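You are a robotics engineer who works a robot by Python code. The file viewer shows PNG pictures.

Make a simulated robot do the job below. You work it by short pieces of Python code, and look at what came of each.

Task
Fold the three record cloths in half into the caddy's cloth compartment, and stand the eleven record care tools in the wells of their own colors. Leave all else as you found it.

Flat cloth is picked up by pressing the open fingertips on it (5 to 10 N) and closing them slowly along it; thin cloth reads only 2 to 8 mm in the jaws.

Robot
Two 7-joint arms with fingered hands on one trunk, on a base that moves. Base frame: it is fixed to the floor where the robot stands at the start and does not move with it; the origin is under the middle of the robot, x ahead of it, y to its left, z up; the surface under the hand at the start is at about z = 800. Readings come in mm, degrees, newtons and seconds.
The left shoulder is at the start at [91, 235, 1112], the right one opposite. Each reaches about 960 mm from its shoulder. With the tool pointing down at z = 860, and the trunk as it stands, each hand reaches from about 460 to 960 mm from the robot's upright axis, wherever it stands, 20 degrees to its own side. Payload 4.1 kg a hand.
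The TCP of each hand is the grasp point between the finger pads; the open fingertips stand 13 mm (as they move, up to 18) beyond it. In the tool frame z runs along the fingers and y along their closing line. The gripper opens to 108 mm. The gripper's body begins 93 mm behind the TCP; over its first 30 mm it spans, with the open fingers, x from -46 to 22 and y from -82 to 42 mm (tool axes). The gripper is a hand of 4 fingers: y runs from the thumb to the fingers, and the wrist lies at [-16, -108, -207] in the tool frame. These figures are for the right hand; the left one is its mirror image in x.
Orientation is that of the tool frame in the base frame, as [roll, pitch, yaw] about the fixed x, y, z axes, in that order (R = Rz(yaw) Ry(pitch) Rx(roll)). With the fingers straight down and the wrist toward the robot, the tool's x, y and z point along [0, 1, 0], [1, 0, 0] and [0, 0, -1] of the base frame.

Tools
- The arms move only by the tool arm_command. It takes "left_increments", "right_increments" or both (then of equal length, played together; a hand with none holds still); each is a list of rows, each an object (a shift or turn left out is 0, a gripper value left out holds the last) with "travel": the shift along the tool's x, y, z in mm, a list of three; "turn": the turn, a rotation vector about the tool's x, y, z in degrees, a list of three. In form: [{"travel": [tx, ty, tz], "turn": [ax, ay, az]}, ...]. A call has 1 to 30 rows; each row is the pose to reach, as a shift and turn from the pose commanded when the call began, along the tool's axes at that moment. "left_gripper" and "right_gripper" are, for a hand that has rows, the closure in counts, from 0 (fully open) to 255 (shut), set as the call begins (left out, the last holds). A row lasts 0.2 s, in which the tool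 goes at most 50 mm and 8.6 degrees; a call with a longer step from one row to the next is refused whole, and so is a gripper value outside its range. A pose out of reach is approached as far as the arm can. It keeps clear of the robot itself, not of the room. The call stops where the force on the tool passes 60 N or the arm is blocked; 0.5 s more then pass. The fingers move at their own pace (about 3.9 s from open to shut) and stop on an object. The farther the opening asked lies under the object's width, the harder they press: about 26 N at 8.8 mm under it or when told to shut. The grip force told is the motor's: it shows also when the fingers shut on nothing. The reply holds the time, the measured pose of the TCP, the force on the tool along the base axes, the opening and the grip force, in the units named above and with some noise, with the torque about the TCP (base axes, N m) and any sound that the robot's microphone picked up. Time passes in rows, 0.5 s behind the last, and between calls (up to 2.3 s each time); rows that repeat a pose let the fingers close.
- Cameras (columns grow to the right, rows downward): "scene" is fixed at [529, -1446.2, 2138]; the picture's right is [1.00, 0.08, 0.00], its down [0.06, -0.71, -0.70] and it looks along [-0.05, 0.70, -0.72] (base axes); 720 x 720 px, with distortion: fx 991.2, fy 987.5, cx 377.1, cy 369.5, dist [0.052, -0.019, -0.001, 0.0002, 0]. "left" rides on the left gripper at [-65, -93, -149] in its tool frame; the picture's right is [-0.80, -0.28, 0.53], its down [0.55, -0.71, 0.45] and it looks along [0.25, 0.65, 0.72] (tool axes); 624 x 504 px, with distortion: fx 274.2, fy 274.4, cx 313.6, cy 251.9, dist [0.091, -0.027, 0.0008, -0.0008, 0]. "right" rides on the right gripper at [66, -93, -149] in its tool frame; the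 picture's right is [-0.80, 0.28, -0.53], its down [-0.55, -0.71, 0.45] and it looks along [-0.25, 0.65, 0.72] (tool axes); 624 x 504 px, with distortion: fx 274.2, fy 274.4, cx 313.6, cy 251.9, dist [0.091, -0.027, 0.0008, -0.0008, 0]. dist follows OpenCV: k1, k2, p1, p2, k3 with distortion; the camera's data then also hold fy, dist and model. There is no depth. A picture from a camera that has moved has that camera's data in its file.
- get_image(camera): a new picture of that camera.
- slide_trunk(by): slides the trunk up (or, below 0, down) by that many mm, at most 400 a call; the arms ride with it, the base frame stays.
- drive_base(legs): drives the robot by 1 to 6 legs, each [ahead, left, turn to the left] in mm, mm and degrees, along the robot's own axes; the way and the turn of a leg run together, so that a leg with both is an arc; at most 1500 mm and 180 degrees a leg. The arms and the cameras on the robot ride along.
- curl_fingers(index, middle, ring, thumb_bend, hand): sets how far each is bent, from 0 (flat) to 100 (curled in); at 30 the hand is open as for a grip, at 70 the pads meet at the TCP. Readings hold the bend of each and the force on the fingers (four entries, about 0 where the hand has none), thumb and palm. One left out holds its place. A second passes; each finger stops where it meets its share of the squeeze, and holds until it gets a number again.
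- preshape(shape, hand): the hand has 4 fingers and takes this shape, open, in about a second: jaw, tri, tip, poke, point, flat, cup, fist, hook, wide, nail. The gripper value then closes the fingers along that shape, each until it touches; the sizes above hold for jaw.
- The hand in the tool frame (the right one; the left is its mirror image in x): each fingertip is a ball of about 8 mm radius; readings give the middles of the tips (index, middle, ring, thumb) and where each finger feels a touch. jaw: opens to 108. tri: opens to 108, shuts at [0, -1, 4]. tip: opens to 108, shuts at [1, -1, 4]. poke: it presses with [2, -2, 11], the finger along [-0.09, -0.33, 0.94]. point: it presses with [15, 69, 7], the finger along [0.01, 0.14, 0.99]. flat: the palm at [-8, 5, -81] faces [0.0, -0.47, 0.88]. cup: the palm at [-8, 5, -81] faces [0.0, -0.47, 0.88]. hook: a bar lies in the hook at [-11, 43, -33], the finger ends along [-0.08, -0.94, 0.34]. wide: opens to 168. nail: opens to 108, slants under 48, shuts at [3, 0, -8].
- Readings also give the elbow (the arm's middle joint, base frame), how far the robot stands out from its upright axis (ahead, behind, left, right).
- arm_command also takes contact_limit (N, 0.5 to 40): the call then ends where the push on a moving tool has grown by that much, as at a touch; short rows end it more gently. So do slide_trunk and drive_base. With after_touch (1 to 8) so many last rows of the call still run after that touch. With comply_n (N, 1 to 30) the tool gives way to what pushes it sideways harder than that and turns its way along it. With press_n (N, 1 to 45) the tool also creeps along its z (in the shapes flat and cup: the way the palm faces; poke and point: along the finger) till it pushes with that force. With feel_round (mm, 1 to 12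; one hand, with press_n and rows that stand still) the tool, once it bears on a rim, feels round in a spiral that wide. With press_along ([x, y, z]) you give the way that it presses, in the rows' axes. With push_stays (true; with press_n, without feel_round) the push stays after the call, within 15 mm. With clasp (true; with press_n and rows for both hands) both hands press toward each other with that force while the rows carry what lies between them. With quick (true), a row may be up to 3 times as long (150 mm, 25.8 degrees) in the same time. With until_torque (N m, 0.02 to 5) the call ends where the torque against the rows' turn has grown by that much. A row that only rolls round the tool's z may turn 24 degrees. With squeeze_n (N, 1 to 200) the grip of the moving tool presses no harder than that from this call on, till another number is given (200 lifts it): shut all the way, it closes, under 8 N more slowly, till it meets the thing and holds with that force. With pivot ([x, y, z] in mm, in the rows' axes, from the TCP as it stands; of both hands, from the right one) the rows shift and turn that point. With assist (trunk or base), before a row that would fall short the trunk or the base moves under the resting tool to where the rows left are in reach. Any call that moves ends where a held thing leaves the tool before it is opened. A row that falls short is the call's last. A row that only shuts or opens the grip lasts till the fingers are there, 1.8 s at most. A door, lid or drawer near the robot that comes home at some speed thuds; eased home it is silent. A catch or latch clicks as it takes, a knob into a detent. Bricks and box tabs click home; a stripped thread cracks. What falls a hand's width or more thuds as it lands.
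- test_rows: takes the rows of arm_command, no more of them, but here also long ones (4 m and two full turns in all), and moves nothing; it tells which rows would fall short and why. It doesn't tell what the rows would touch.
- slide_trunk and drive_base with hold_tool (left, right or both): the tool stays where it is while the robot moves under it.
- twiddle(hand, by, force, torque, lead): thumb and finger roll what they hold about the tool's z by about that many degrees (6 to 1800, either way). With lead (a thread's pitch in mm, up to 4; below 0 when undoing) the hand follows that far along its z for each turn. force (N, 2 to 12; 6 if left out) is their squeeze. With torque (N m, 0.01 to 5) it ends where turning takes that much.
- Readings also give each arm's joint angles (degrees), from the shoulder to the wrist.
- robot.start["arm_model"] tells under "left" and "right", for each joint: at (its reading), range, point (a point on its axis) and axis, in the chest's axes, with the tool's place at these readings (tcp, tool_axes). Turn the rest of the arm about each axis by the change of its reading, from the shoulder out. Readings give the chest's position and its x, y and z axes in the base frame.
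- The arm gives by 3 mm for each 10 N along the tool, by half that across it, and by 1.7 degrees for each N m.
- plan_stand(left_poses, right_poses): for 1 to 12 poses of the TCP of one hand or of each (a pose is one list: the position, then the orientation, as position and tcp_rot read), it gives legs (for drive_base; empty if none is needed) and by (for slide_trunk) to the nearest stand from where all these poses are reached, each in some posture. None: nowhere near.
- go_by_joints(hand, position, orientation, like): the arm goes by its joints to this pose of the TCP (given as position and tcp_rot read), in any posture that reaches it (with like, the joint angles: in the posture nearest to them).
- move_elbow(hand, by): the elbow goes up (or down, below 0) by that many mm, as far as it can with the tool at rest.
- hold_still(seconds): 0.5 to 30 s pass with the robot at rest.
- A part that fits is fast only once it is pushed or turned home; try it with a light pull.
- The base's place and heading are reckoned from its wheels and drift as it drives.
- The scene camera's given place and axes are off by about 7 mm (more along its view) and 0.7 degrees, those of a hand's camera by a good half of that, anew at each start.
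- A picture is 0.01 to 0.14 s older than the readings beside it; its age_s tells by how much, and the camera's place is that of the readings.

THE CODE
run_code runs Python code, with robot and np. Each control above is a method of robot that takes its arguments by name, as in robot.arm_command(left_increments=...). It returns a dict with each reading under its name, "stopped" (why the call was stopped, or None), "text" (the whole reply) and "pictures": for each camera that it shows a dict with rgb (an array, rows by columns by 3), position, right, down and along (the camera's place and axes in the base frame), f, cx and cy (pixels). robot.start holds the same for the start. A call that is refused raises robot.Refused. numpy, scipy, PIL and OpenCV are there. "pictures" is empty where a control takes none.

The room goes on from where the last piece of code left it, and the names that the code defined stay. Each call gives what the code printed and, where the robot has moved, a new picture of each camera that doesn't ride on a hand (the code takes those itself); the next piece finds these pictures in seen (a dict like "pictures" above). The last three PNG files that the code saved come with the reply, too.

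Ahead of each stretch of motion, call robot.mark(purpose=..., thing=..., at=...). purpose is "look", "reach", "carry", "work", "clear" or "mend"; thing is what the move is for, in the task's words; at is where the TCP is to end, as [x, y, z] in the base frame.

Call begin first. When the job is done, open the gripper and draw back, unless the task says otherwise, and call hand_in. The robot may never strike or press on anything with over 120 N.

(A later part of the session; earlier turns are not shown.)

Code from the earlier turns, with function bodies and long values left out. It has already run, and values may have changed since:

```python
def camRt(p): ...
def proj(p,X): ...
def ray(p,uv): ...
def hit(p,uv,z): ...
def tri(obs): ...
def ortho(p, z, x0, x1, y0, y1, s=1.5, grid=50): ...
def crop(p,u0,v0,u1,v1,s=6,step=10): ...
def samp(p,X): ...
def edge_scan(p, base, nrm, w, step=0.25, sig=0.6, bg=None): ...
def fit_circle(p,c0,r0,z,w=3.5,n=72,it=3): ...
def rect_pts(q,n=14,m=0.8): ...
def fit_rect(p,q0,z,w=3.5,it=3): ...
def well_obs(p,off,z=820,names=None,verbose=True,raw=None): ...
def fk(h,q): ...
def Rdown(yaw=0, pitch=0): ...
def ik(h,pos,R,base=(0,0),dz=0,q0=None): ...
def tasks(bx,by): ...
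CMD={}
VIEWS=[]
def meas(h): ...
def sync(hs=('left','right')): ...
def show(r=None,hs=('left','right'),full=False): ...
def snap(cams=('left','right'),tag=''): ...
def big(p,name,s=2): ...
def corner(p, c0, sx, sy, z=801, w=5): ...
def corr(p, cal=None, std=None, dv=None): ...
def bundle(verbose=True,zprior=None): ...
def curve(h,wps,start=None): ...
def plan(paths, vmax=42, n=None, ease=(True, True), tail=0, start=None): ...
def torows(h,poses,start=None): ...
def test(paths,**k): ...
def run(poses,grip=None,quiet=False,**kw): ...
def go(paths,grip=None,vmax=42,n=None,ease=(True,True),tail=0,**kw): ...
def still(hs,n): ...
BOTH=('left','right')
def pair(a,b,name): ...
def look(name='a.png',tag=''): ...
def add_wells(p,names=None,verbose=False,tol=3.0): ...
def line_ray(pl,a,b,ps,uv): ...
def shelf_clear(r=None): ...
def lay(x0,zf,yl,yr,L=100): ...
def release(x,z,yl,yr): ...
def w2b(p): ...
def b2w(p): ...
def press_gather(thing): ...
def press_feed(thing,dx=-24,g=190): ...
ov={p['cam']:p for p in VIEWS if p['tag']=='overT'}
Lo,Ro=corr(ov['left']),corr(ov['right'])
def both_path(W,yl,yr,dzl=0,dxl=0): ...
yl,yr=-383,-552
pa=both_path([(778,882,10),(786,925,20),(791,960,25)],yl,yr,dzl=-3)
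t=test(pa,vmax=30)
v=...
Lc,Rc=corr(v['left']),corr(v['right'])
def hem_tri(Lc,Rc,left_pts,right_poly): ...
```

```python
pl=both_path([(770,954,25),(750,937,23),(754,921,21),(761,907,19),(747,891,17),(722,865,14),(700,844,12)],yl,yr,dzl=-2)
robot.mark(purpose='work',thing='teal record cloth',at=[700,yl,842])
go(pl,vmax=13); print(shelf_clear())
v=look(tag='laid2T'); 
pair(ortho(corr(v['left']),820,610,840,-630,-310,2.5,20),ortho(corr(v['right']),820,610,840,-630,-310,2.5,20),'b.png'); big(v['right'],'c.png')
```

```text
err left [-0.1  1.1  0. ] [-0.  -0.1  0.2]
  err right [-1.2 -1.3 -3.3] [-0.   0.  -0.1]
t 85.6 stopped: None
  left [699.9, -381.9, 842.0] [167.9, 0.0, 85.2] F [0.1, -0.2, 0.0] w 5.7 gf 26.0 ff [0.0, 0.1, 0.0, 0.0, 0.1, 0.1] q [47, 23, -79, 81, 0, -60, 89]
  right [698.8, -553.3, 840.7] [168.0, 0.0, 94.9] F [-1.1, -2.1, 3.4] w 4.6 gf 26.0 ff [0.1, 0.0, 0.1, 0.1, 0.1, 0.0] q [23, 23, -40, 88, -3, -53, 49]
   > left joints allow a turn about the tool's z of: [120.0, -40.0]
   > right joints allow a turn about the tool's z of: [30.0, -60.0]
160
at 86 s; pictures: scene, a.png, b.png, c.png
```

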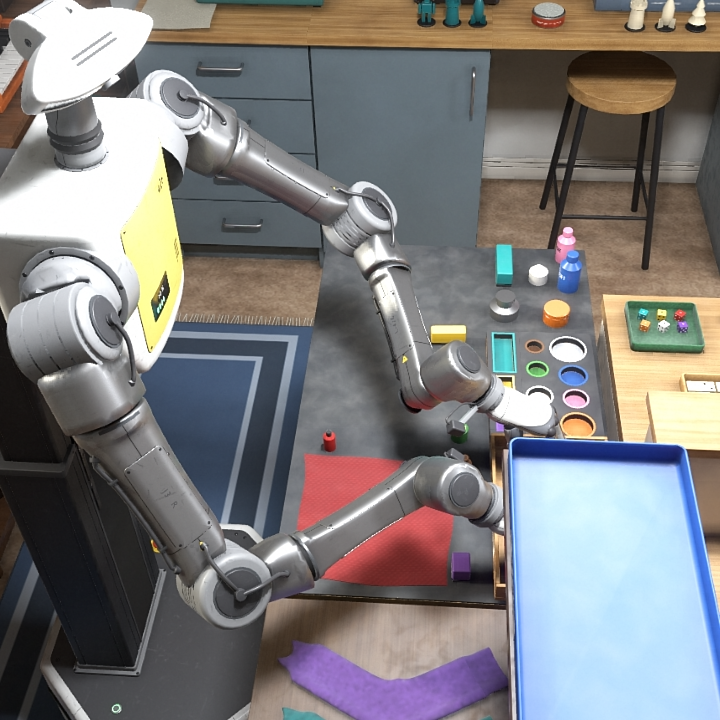

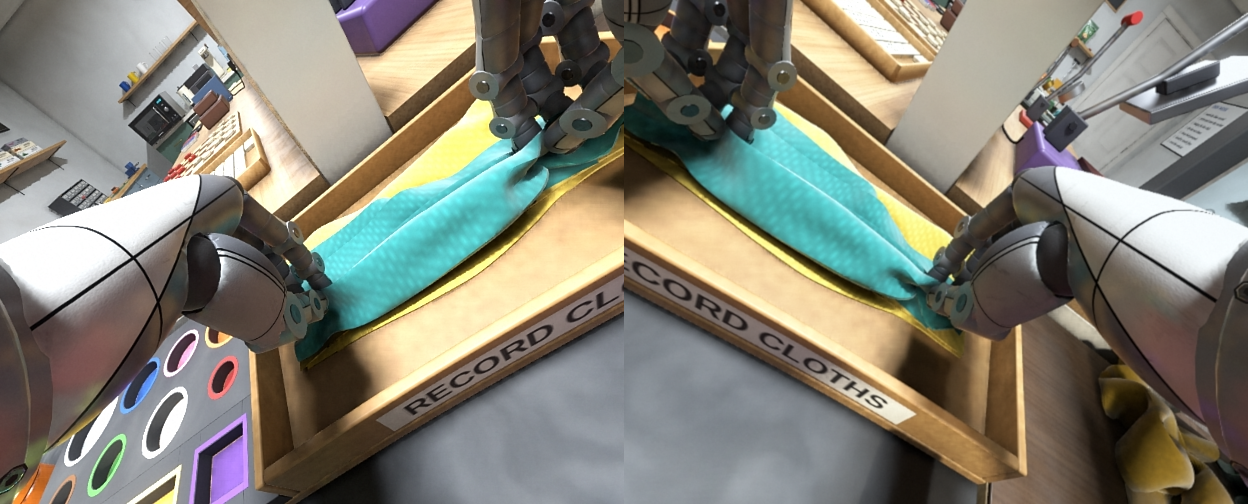

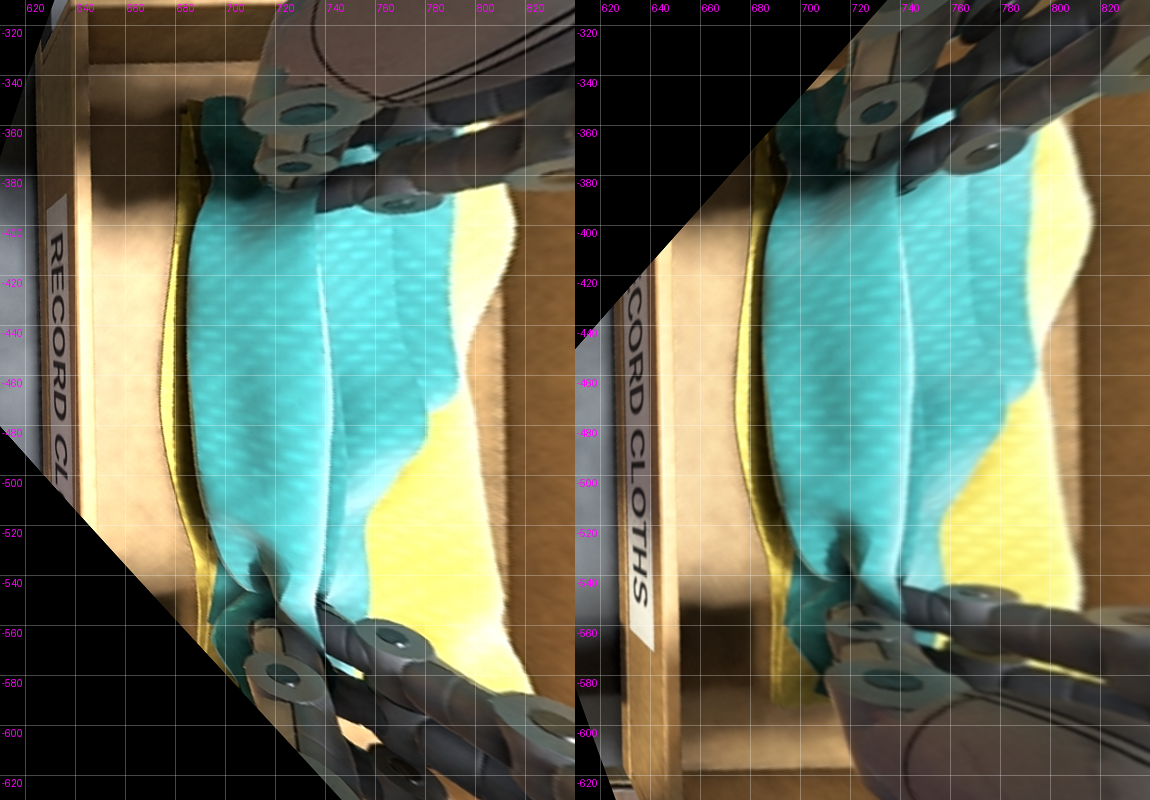

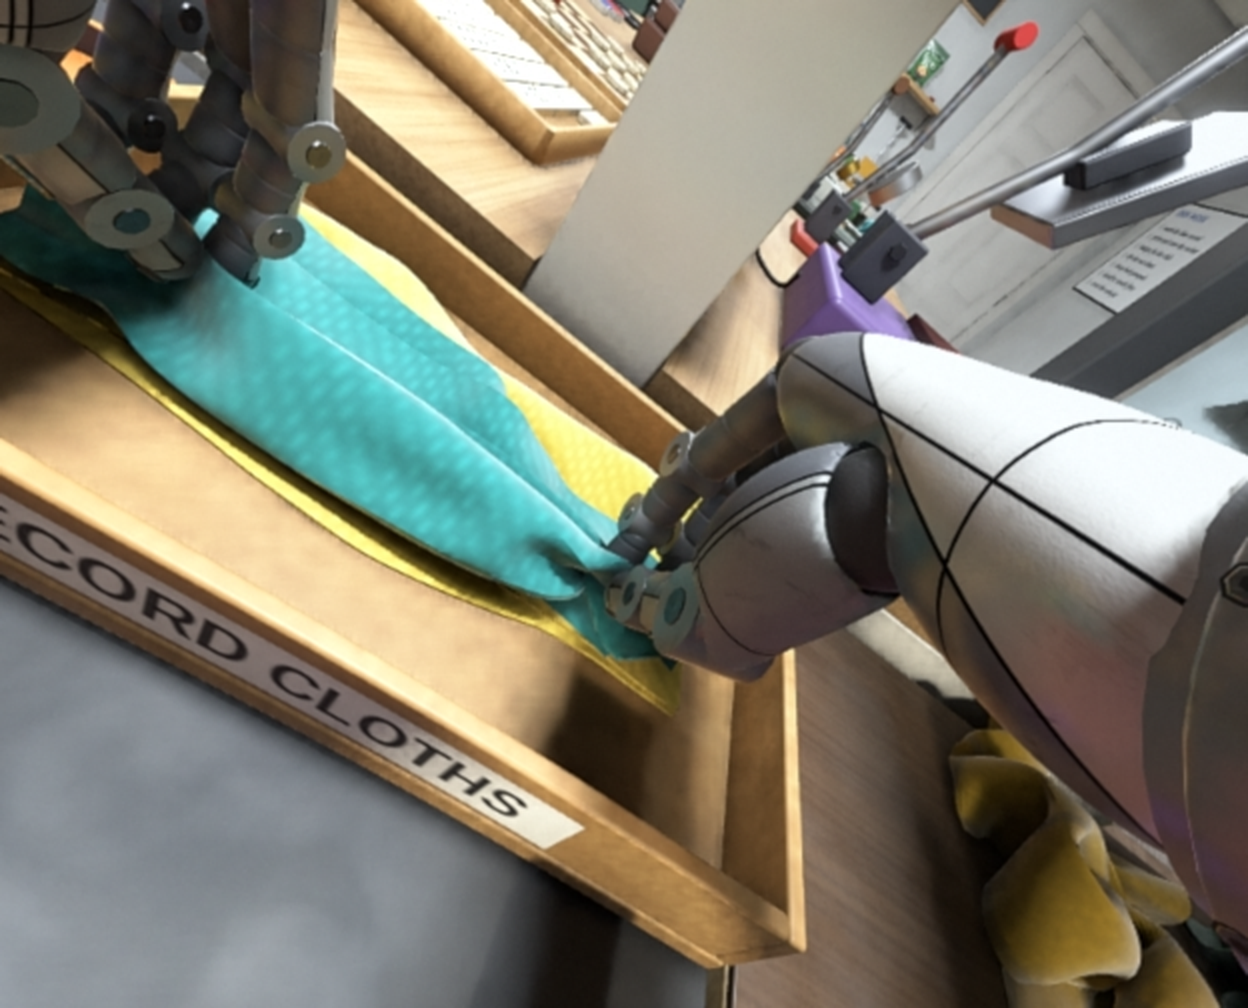

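```python
yl2,yr2=-111,-280
def bp(W): return {'left':[((x,y+84.5,z),Rdown(-5,p)) for x,y,z,p in W],'right':[((x,y-84.5,z),Rdown(5,p)) for x,y,z,p in W]}
pa=bp([(698,-467.5,925,10),(670,-460,1000,6),(560,-320,1005,0),(490,-200,975,0),(470,-195,948,0)])
pl=bp([(502,-195,922,0),(550,-195,897,0),(533,-195,880,0),(521,-195,862,0),(522,-195,846,0)])
t=test(pa,vmax=36)
t2=test({h:pa[h][-2:]+pl[h] for h in BOTH},vmax=40)
pp={'left':[((520,-125,900),Rdown(-5,0)),((460,-125,818),Rdown(-5,-15)),((292,-125,818),Rdown(-5,-15))],'right':[((520,-280,900),Rdown(5,0)),((460,-275,818),Rdown(5,-15)),((292,-275,818),Rdown(5,-15))]}
t3=test(pp)
```

```text
17 rows: every row is in reach
left fingertips at the last pose, as now bent (base frame): [[481.0, -121.0, 944.0], [481.0, -101.0, 945.0], [478.0, -83.0, 947.0], [470.0, -113.0, 949.0]]
right fingertips at the last pose, as now bent (base frame): [[481.0, -270.0, 941.0], [480.0, -289.0, 941.0], [477.0, -307.0, 945.0], [469.0, -278.0, 945.0]]
19 rows: every row is in reach
left fingertips at the last pose, as now bent (base frame): [[533.0, -121.0, 842.0], [533.0, -100.0, 843.0], [530.0, -83.0, 845.0], [522.0, -113.0, 847.0]]
right fingertips at the last pose, as now bent (base frame): [[533.0, -270.0, 839.0], [532.0, -289.0, 839.0], [529.0, -308.0, 843.0], [521.0, -278.0, 843.0]]
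19 rows: every row is in reach
left fingertips at the last pose, as now bent (base frame): [[302.0, -135.0, 811.0], [302.0, -115.0, 812.0], [300.0, -98.0, 815.0], [292.0, -127.0, 819.0]]
right fingertips at the last pose, as now bent (base frame): [[302.0, -265.0, 808.0], [300.0, -284.0, 809.0], [299.0, -302.0, 814.0], [291.0, -273.0, 815.0]]
at 86 s; pictures: scene
```

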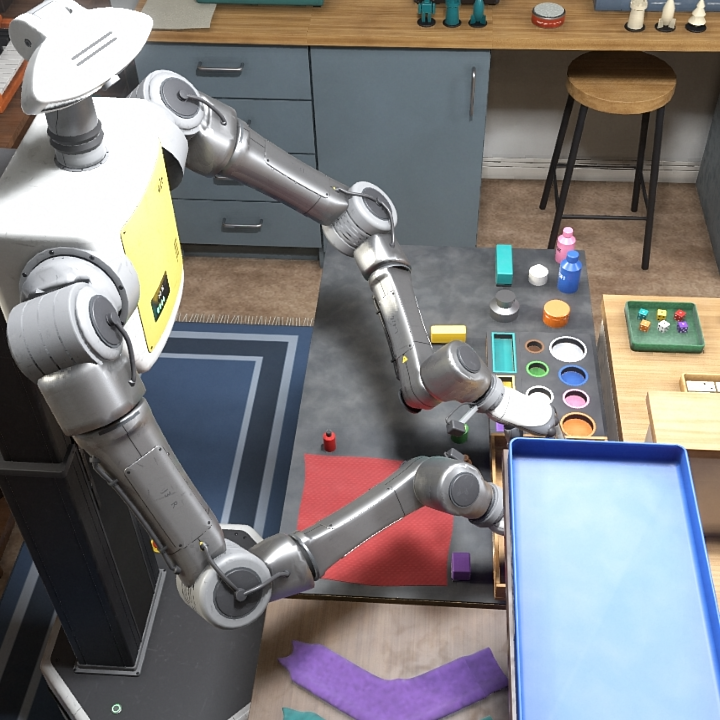

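```python
pa=bp([(698,-467.5,925,10),(672,-455,1004,6),(560,-320,1010,0),(488,-202,978,0),(468,-195,950,0)])
robot.mark(purpose='mend',thing='teal record cloth',at=[468,-110,950])
go(pa,vmax=34)
v=look('b.png',tag='backT')
pl=bp([(502,-195,924,0),(549,-195,899,0)])
robot.mark(purpose='mend',thing='teal record cloth',at=[549,-110,899])
go(pl,vmax=18)
v=look(tag='backT2'); crop(v['scene'],330,280,520,470,5,20).save('c.png')
```

```text
err left [-0.   0.6  0.4] [ 0.1 -0.   0.1]
  err right [ 0.2 -0.5 -3.3] [-0.3  0.3 -0. ]
t 90.4 stopped: None
  left [468.0, -109.9, 950.4] [180.0, -0.1, 85.1] F [0.5, -0.4, -0.8] w 5.7 gf 25.4 ff [0.1, 0.0, 0.0, 0.1, 0.1, 0.0] q [24, 74, -66, 139, 10, -65, 82]
  right [468.2, -280.0, 946.7] [-179.7, 0.3, 95.0] F [0.7, -1.1, 0.7] w 0.3 gf 26.0 ff [0.0, 0.1, 0.0, 0.0, 0.1, 0.0] q [45, 11, -78, 114, 8, -106, 89]
   > left joints allow a turn about the tool's z of: [60.0, -40.0]
   > right joints allow a turn about the tool's z of: [10.0, -280.0]
  err left [0.2 1.1 0.6] [-0.  -0.   0.1]
  err right [ 0.3 -0.8 -3. ] [-0.3  0.3 -0. ]
t 92.6 stopped: None
  left [549.2, -109.4, 899.6] [180.0, 0.0, 85.1] F [-0.9, -0.2, 0.7] w 5.7 gf 25.5 ff [0.0, 0.0, 0.0, 0.1, 0.0, 0.1] q [30, 66, -67, 122, 14, -58, 77]
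  right [549.3, -280.3, 896.0] [-179.7, 0.3, 95.0] F [-0.3, 0.0, 2.1] w 0.3 gf 25.5 ff [0.1, 0.0, 0.1, 0.0, 0.1, 0.1] q [47, 12, -77, 99, 10, -90, 86]
   > left joints allow a turn about the tool's z of: [50.0, -40.0]
   > right joints allow a turn about the tool's z of: [40.0, -90.0]
at 93 s; pictures: scene, b.png, a.png, c.png
```

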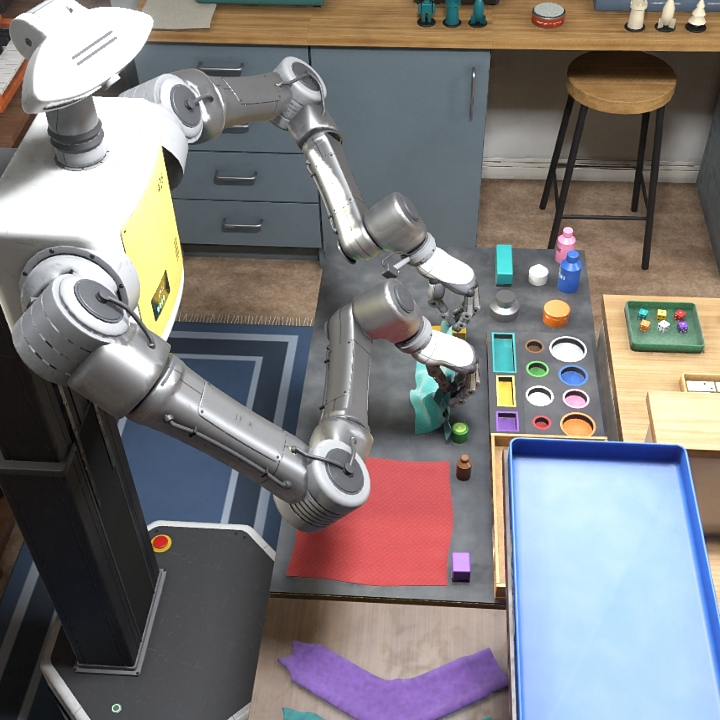

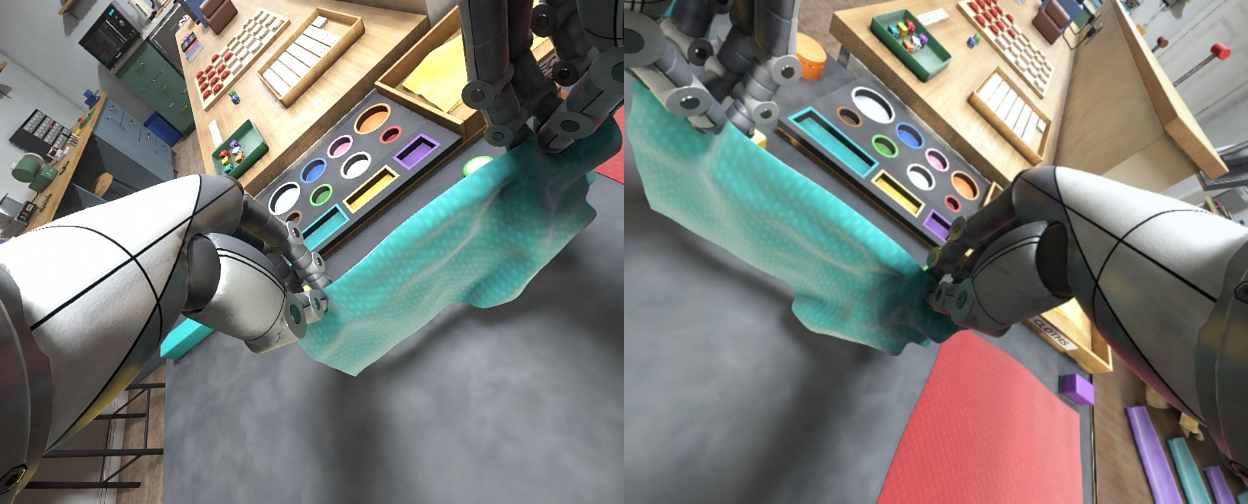

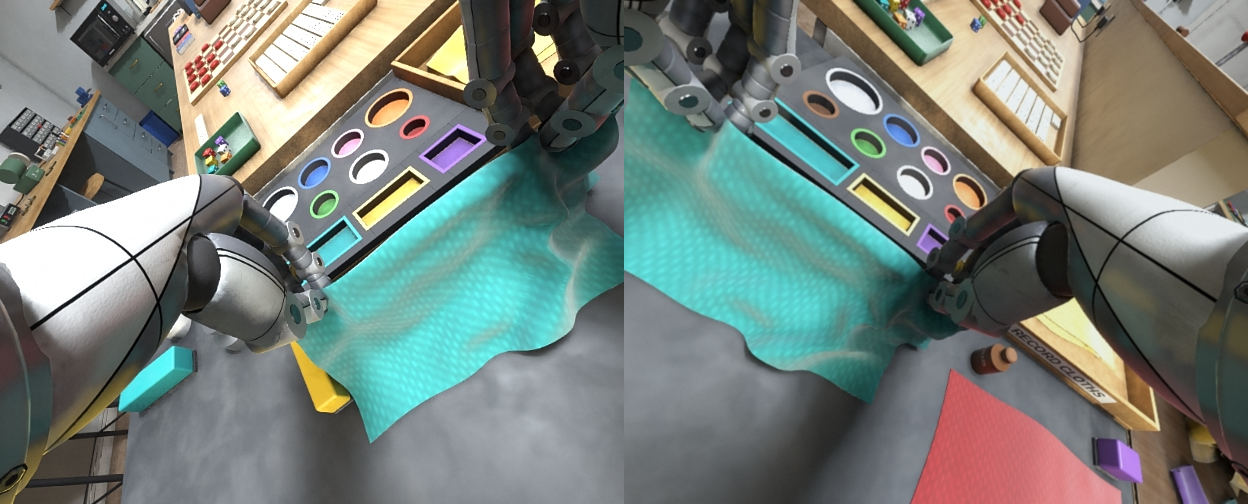

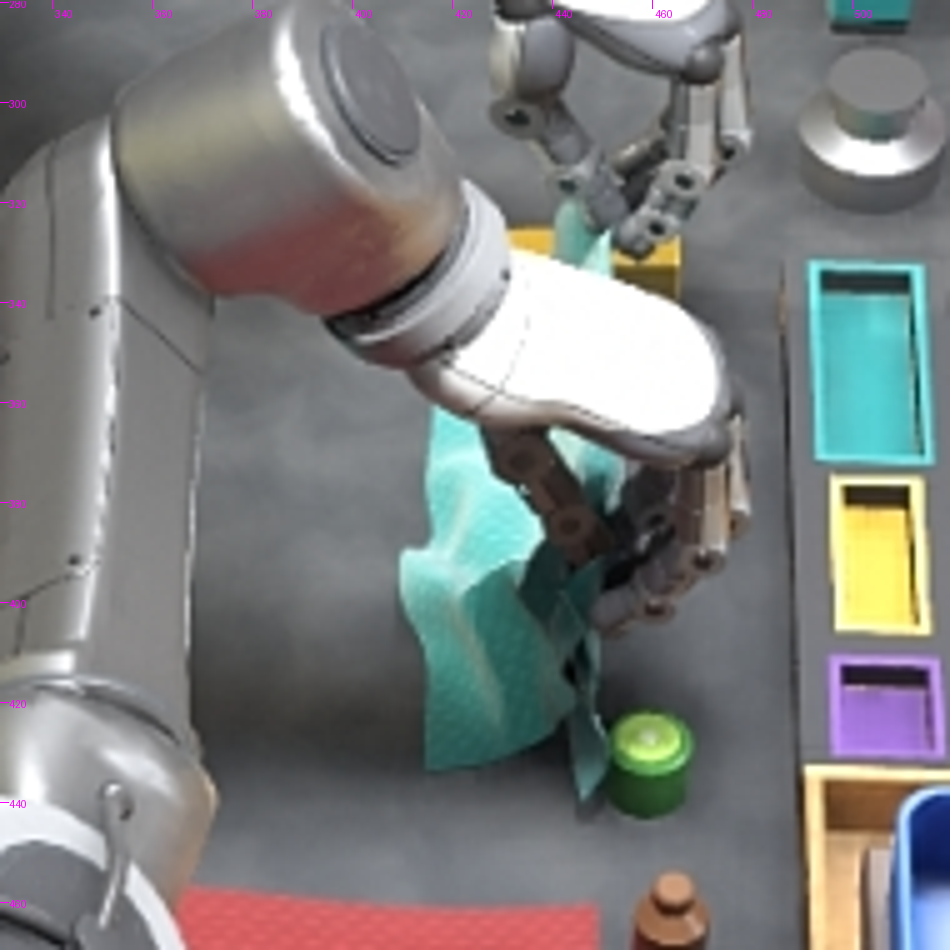

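```python
pl=bp([(545,-195,892,0),(526,-195,880,0),(518,-195,864,0),(522,-195,846,0)])
robot.mark(purpose='mend',thing='teal record cloth',at=[522,-110,846])
go(pl,vmax=14)
ps=still(BOTH,3); up=plan(bp([(522,-195,875,-3),(500,-195,885,-8)]),n=5)
run({h:ps[h]+up[h] for h in BOTH},grip={'left':185,'right':185})
v=look(tag='dropT')
pair(ortho(corr(v['left']),803,400,620,-350,-50,2.6,20),ortho(corr(v['right']),803,400,620,-350,-50,2.6,20),'b.png')
ortho(corr(v['scene']),801,280,620,-370,-20,2.5).save('c.png')
```

```text
err left [0.4 0.2 0.1] [-0.  -0.   0.1]
  err right [ 0.2 -0.8 -3.2] [-0.3  0.3 -0. ]
t 94.6 stopped: None
  left [522.4, -110.3, 846.1] [180.0, 0.0, 85.1] F [-0.3, -0.6, 0.7] w 5.7 gf 26.0 ff [0.1, 0.0, 0.1, 0.0, 0.0, 0.1] q [23, 62, -68, 118, 6, -55, 79]
  right [522.2, -280.3, 842.8] [-179.7, 0.3, 95.0] F [-0.8, -1.5, 1.6] w 0.3 gf 26.1 ff [0.1, 0.0, 0.1, 0.0, 0.1, 0.0] q [43, 11, -82, 96, 5, -86, 89]
   > left joints allow a turn about the tool's z of: [340.0, -40.0]
   > right joints allow a turn about the tool's z of: [40.0, -90.0]
  err left [ 0.4  0.6 -0. ] [-0.1 -0.2  0. ]
  err right [-0.3  0.  -2.8] [-0.1  0.3 -0.1]
t 97.3 stopped: None
  left [500.4, -109.9, 885.0] [-172.2, 0.1, 85.0] F [0.0, -0.3, -0.4] w 30.5 gf 0.0 ff [0.0, 0.0, 0.0, 0.1, 0.1, 0.0] q [30, 67, -70, 126, 20, -62, 76]
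  right [499.7, -279.5, 882.2] [-171.7, 0.1, 94.9] F [1.5, 1.1, 0.7] w 30.0 gf 0.1 ff [0.0, 0.0, 0.0, 0.0, 0.0, 0.1] q [45, 11, -76, 102, 16, -94, 86]
   > left joints allow a turn about the tool's z of: [50.0, -40.0]
   > right joints allow a turn about the tool's z of: [40.0, -240.0]
at 97 s; pictures: scene, a.png, b.png, c.png
```

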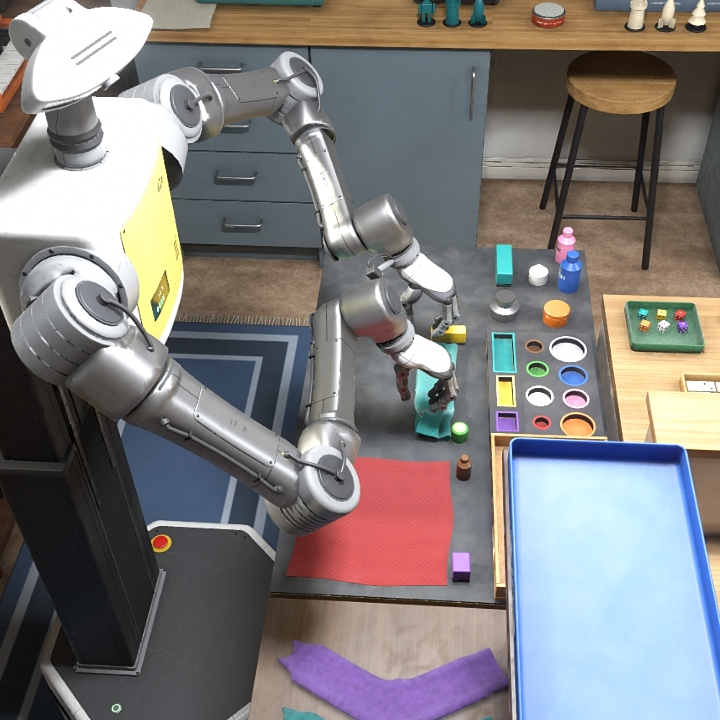

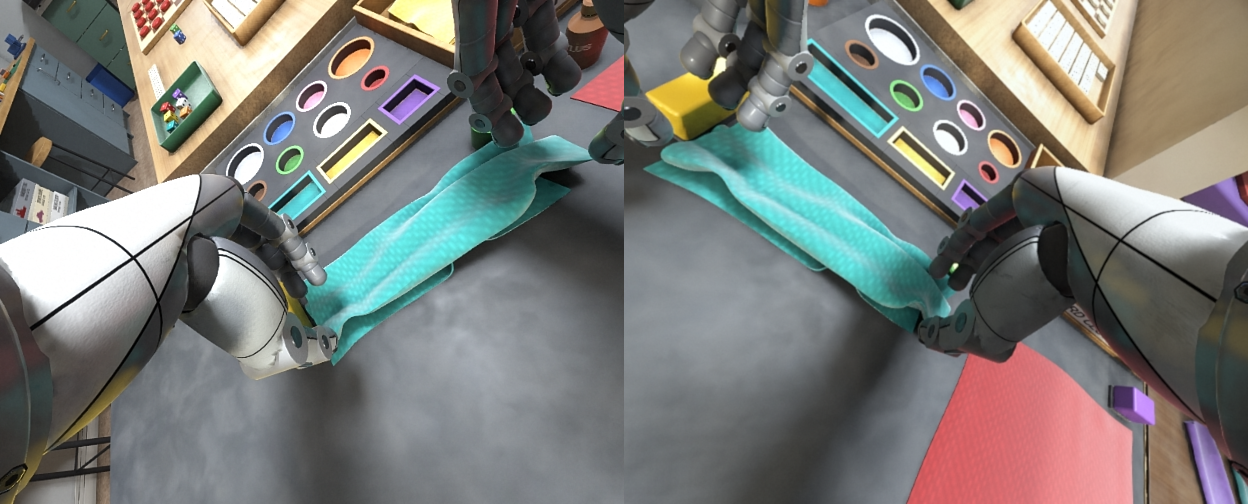

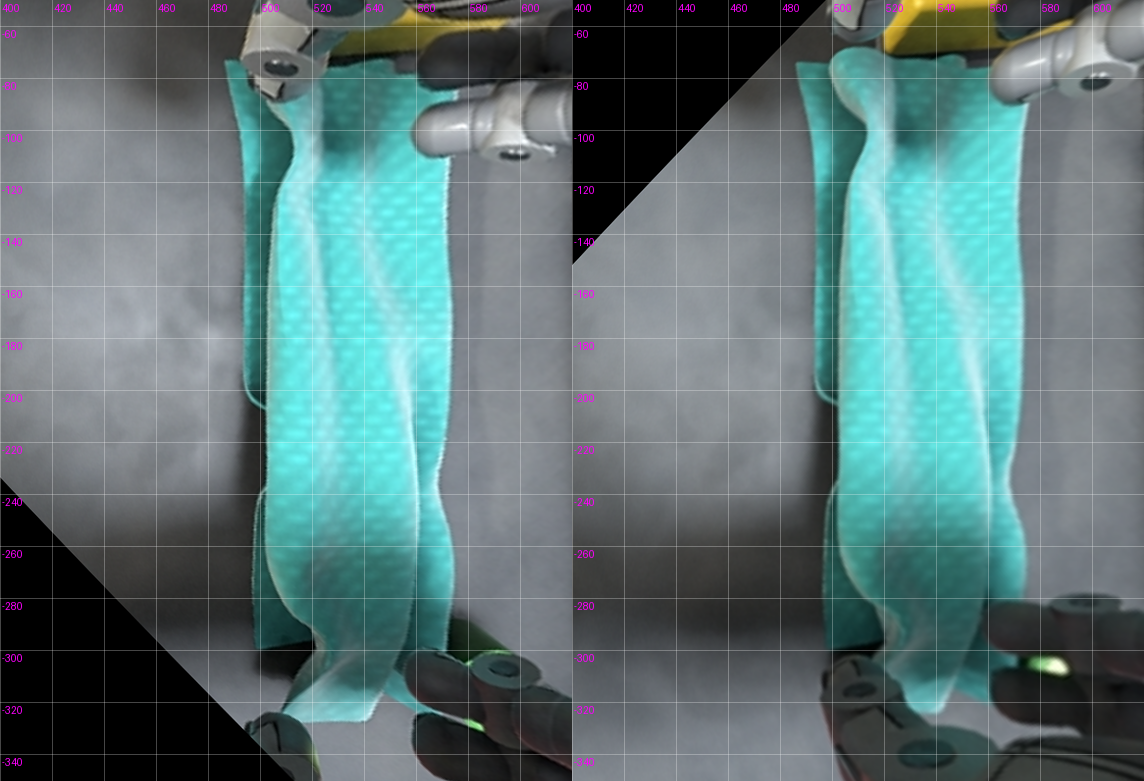

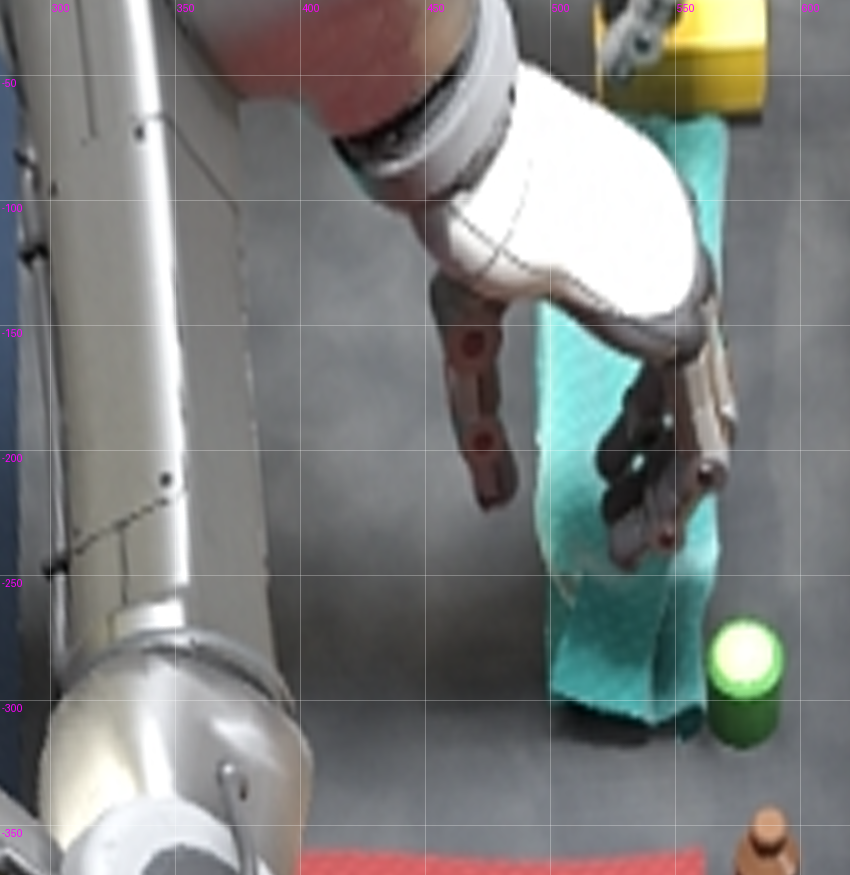

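```python
def tip_pose(T,yaw,pit,tip):
    R=Rdown(yaw,pit); return (np.array(T,float)-R@np.array(tip,float),R)
TL=(0.5,45,4.2); TR=(9,45,4.2)      # left: between index and middle; right: index
pa={'left':[tip_pose(w2b((480,-104,850)),-5,-5,TL),tip_pose(w2b((490,-104,822)),-5,-5,TL),tip_pose(w2b((498,-104,813)),-5,-5,TL)],
    'right':[tip_pose(w2b((485,-288,850)),5,-5,TR),tip_pose(w2b((495,-288,822)),5,-5,TR),tip_pose(w2b((503,-288,813)),5,-5,TR)]}
sync()
robot.mark(purpose='mend',thing='teal record cloth',at=list(pa['left'][-1][0]))
go(pa,grip={'left':78,'right':78},n=9); show(full=True)
v=look(tag='hemT')
pair(crop(v['left'],230,160,400,330,5,20),crop(v['right'],220,160,390,330,5,20),'b.png')
pair(crop(v['right'],60,30,230,200,5,20),crop(v['left'],420,30,590,200,5,20),'c.png')
```

```text
err left [-0.5  0.3  0.7] [0.1 0.1 0. ]
  err right [ 0.2 -0.1 -0.4] [-0.   0.  -0.1]
t 99.6 stopped: None
  left [453.3, -98.1, 821.8] [-174.9, -0.1, 85.0] F [-0.2, -0.8, 0.5] w 74.0 gf 0.0 ff [0.1, 0.0, 0.1, 0.0, 0.1, 0.0] q [18, 66, -70, 122, 4, -56, 80]
  right [459.4, -298.7, 820.7] [-175.0, 0.0, 94.9] F [-0.7, -1.1, 1.7] w 74.8 gf 0.0 ff [0.0, 0.0, 0.0, 0.0, 0.1, 0.0] q [38, 13, -85, 102, 5, -89, 92]
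   > left joints allow a turn about the tool's z of: [340.0, -50.0]
   > right joints allow a turn about the tool's z of: [40.0, -90.0]
t 99.6 stopped: None
  left [453.3, -98.1, 821.8] [-174.9, -0.1, 85.0] F [-0.2, -0.8, 0.5] w 74.0 gf 0.0 ff [0.1, 0.0, 0.1, 0.0, 0.1, 0.0] q [18, 66, -70, 122, 4, -56, 80]
    tips [[-9.8, 44.8, 3.9], [10.9, 44.7, 3.8], [28.2, 45.7, -0.4], [4.5, -45.2, 2.9]] M [0.12, 0.1, 0.17]
  right [459.4, -298.7, 820.7] [-175.0, 0.0, 94.9] F [-0.7, -1.1, 1.7] w 74.8 gf 0.0 ff [0.0, 0.0, 0.0, 0.0, 0.1, 0.0] q [38, 13, -85, 102, 5, -89, 92]
    tips [[8.6, 44.8, 3.9], [-10.5, 44.6, 3.7], [-28.1, 45.5, -0.4], [-5.3, -44.7, 2.4]] M [0.07, -0.08, 0.14]
   > left joints allow a turn about the tool's z of: [340.0, -50.0]
   > right joints allow a turn about the tool's z of: [40.0, -90.0]
at 100 s; pictures: scene, a.png, b.png, c.png
```

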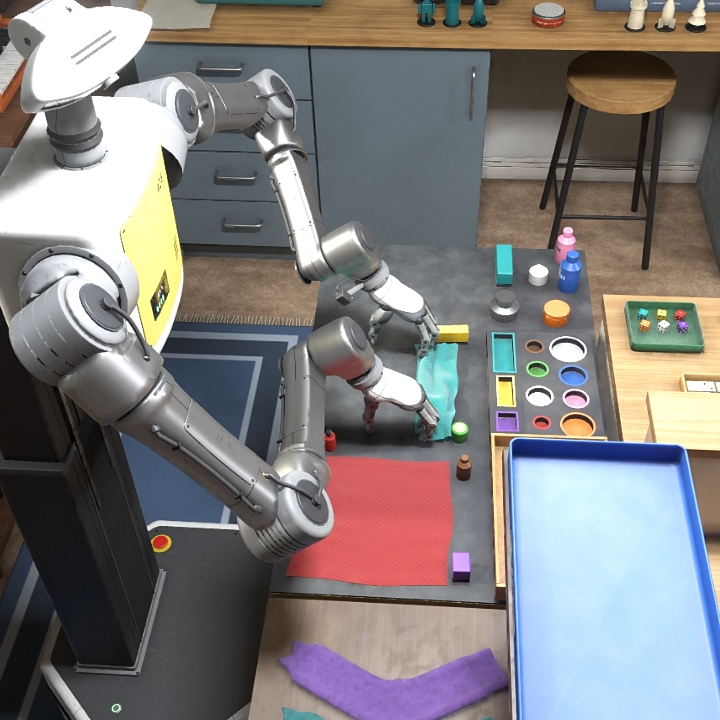

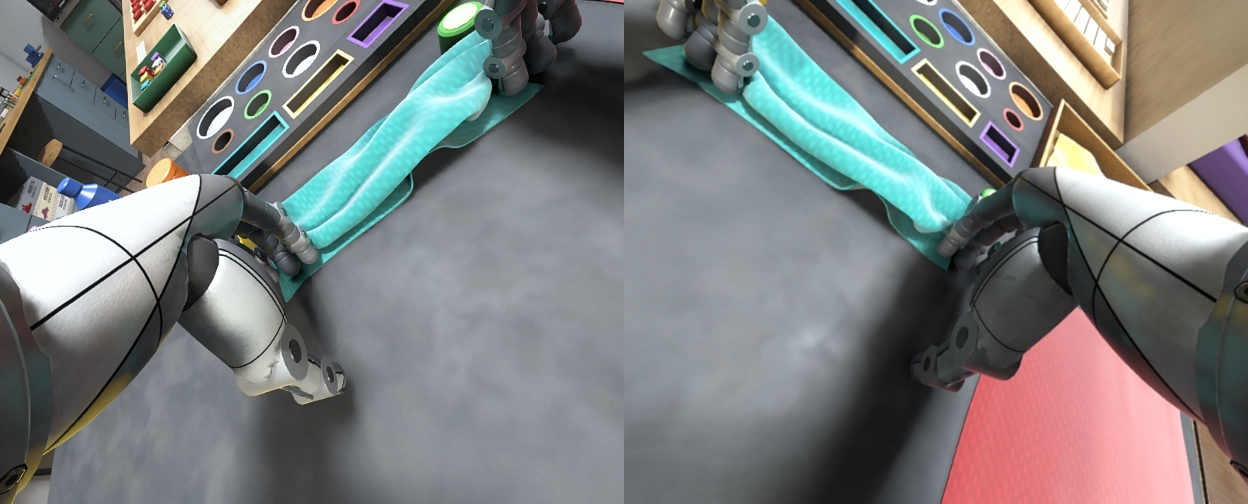

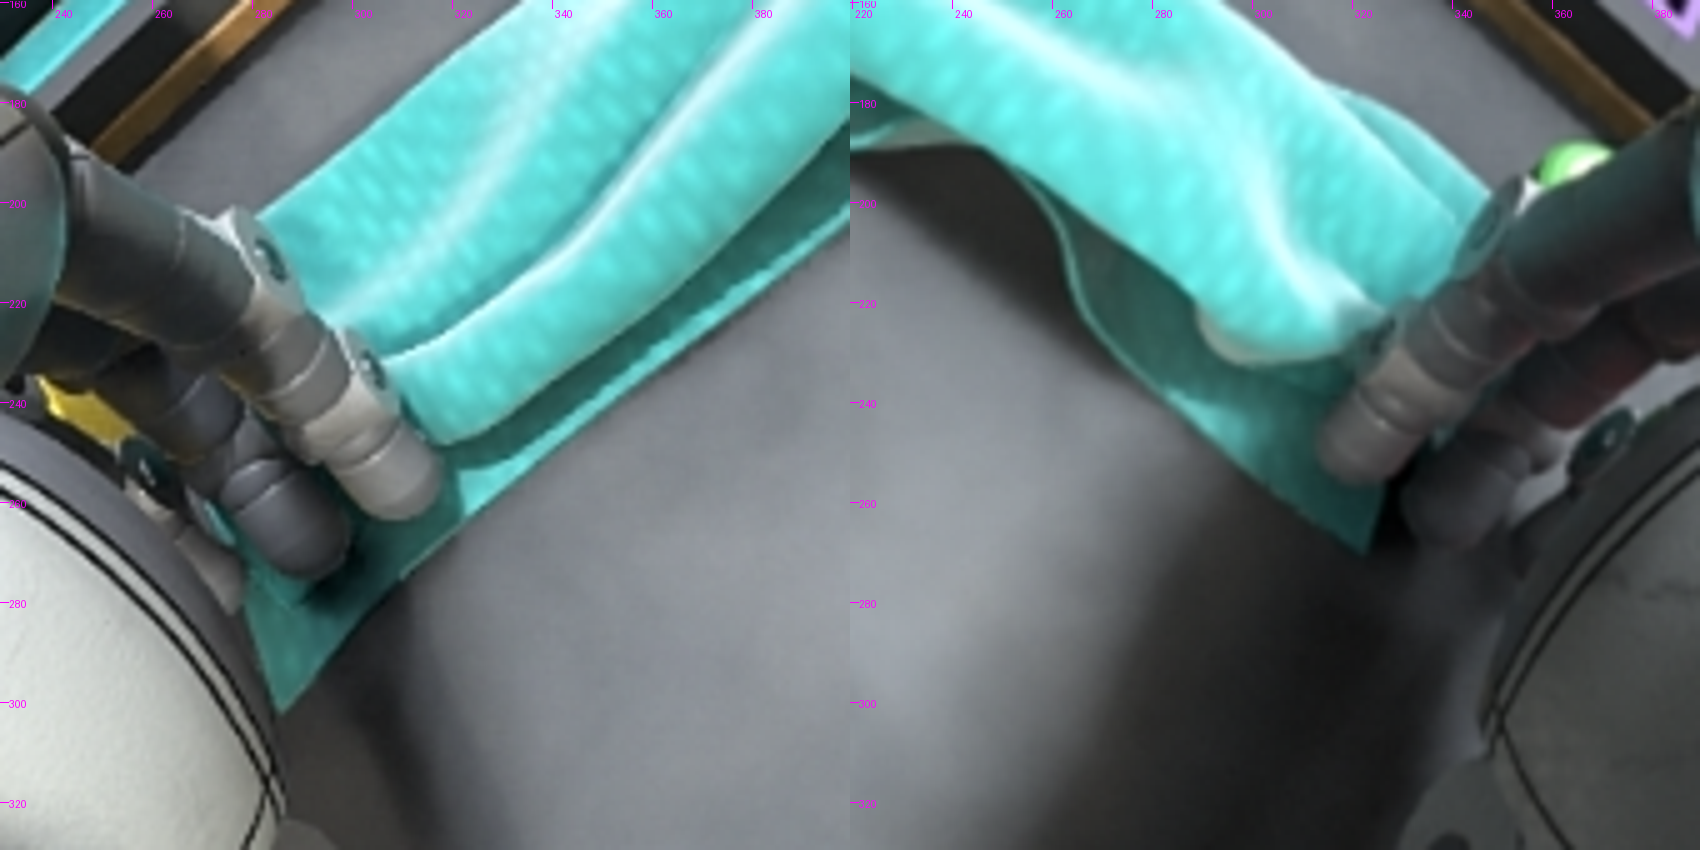

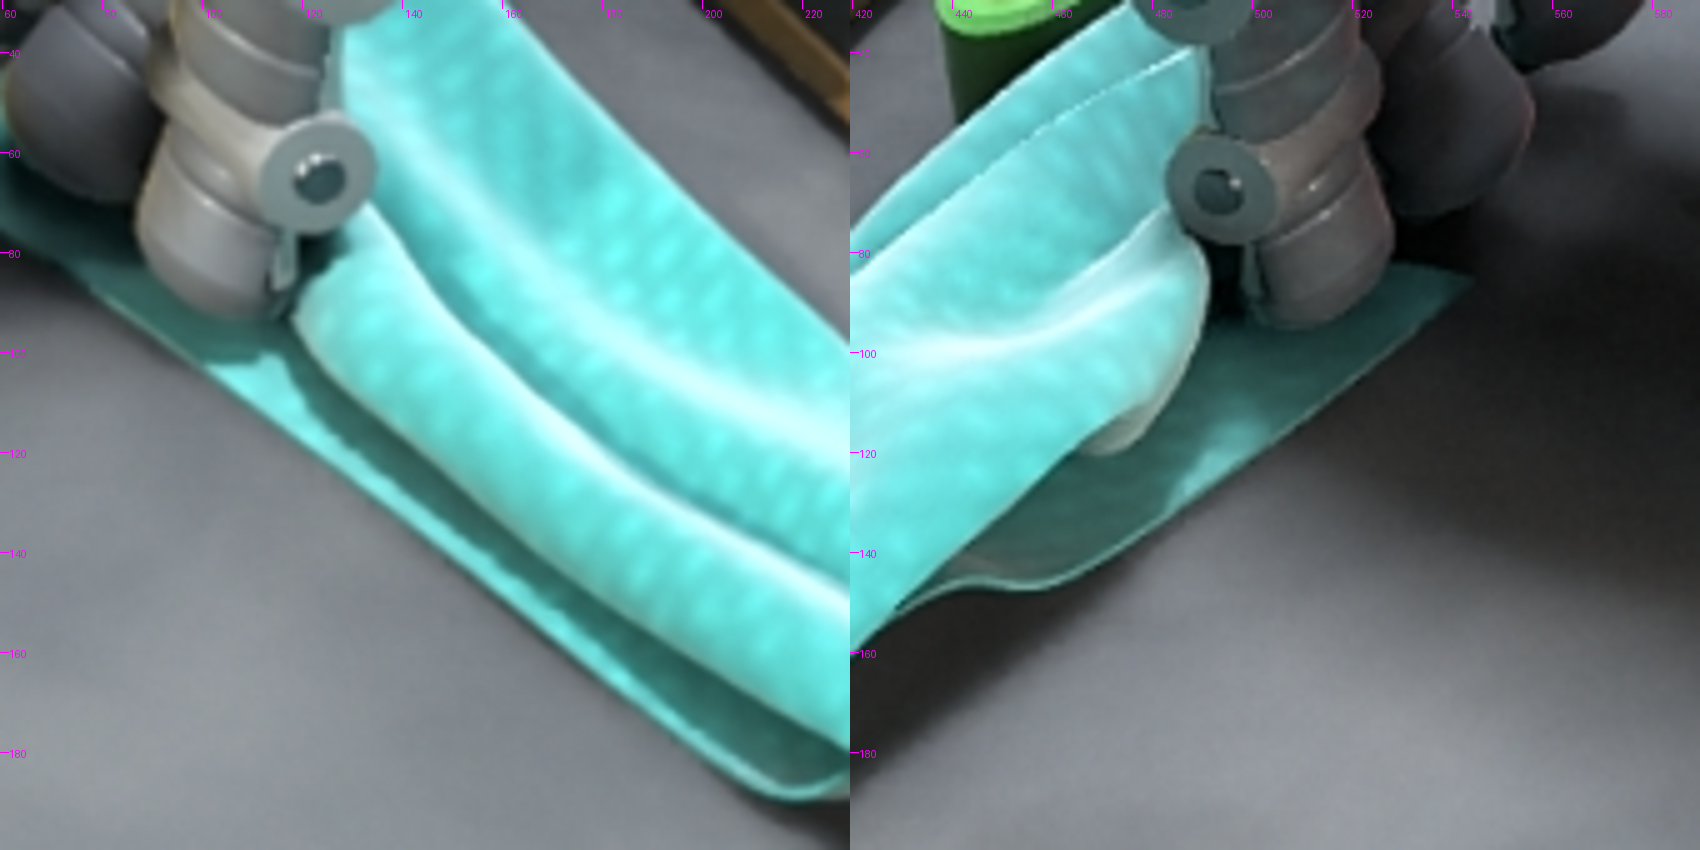

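```python
def drag(T0,W,yaws,tips,z=808.5):
    return {h:[tip_pose((T0[h][0]+dx,T0[h][1]+dy[i],z),yaws[i],p,tips[i]) for dx,dy,p in W] for i,h in enumerate(BOTH)}
T0={'left':w2b((498,-104,0)),'right':w2b((503,-288,0))}
p1=drag(T0,[(0,(0,0),-5)],(-5,5),(TL,TR),z=807.5)
pd=drag(T0,[(-55,(2,1),-6),(-115,(20,12),-10),(-180,(22,12),-14)],(-5,5),(TL,TR),z=808.5)
t=test({h:p1[h]+pd[h] for h in BOTH},vmax=16)
if 'every row' in t['text']:
    robot.mark(purpose='mend',thing='teal record cloth',at=list(pd['left'][-1][0]))
    r=go(p1,n=2,ease=(False,False),tail=1,press_n=6)
    dz={h:CMD[h][0][2]-tip_pose((0,0,808.5),0,-5,TL)[0][2] for h in BOTH}; print(dz)
    pd={h:[(p+[0,0,dz[h]],R) for p,R in pd[h]] for h in BOTH}
    r=go(pd,vmax=16,press_n=6)
    v=look(tag='dragT')
    pair(ortho(corr(v['left']),803,280,600,-350,-30,2.1,20),ortho(corr(v['right']),803,280,600,-350,-30,2.1,20),'b.png')
    ortho(corr(v['scene']),801,280,620,-370,-20,2.5).save('c.png')
```

```text
14 rows: every row is in reach
left fingertips at the last pose, as now bent (base frame): [[317.0, -89.0, 809.0], [319.0, -70.0, 809.0], [322.0, -52.0, 813.0], [231.0, -67.0, 832.0]]
right fingertips at the last pose, as now bent (base frame): [[323.0, -274.0, 808.0], [325.0, -293.0, 808.0], [328.0, -311.0, 811.0], [238.0, -295.0, 830.0]]
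  err left [-0.  -0.   1.7] [ 0.1 -0.6 -0. ]
  err right [ 0.4 -0.1  1.2] [ 0.1 -0.5 -0.1]
t 100.7 stopped: None
  left [453.8, -98.4, 817.3] [-175.6, -0.2, 85.0] F [-0.6, -0.4, 7.7] w 74.5 gf 0.0 ff [0.0, 0.1, 0.1, 0.0, 0.1, 0.0] q [18, 65, -70, 121, 2, -55, 80]
  right [459.6, -298.7, 816.8] [-175.5, -0.1, 94.9] F [-1.5, -0.8, 6.1] w 74.5 gf 0.0 ff [0.0, 0.0, 0.0, 0.0, 0.1, 0.0] q [38, 13, -85, 101, 5, -88, 92]
   > left joints allow a turn about the tool's z of: [340.0, -50.0]
   > right joints allow a turn about the tool's z of: [50.0, -100.0]
{'left': np.float64(0.6939738443700207), 'right': np.float64(0.19397384437002074)}
  err left [ 0.4  0.2 -0.1] [0.  0.2 0.1]
  err right [-0.1 -0.8  1. ] [-0.1  0.3 -0.2]
t 104.0 stopped: None
  left [276.0, -76.3, 824.1] [-165.8, 0.0, 85.1] F [3.0, 0.6, 6.1] w 76.1 gf 0.0 ff [6.8, 0.1, 0.0, 0.0, 0.0, 0.1] q [-1, 75, -71, 136, -7, -58, 84]
  right [280.9, -287.2, 824.7] [-165.7, 0.1, 94.8] F [0.4, 0.5, 1.8] w 74.8 gf 0.0 ff [0.0, 0.0, 0.0, 0.1, 0.0, 0.0] q [25, 8, -92, 114, 0, -106, 94]
   > left_touch: [[-12.4, 49.5, 11.7], -, -, -]
   > left joints allow a turn about the tool's z of: [80.0, -50.0]
   > right joints allow a turn about the tool's z of: [20.0, -110.0]
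at 104 s; pictures: scene, a.png, b.png, c.png
```

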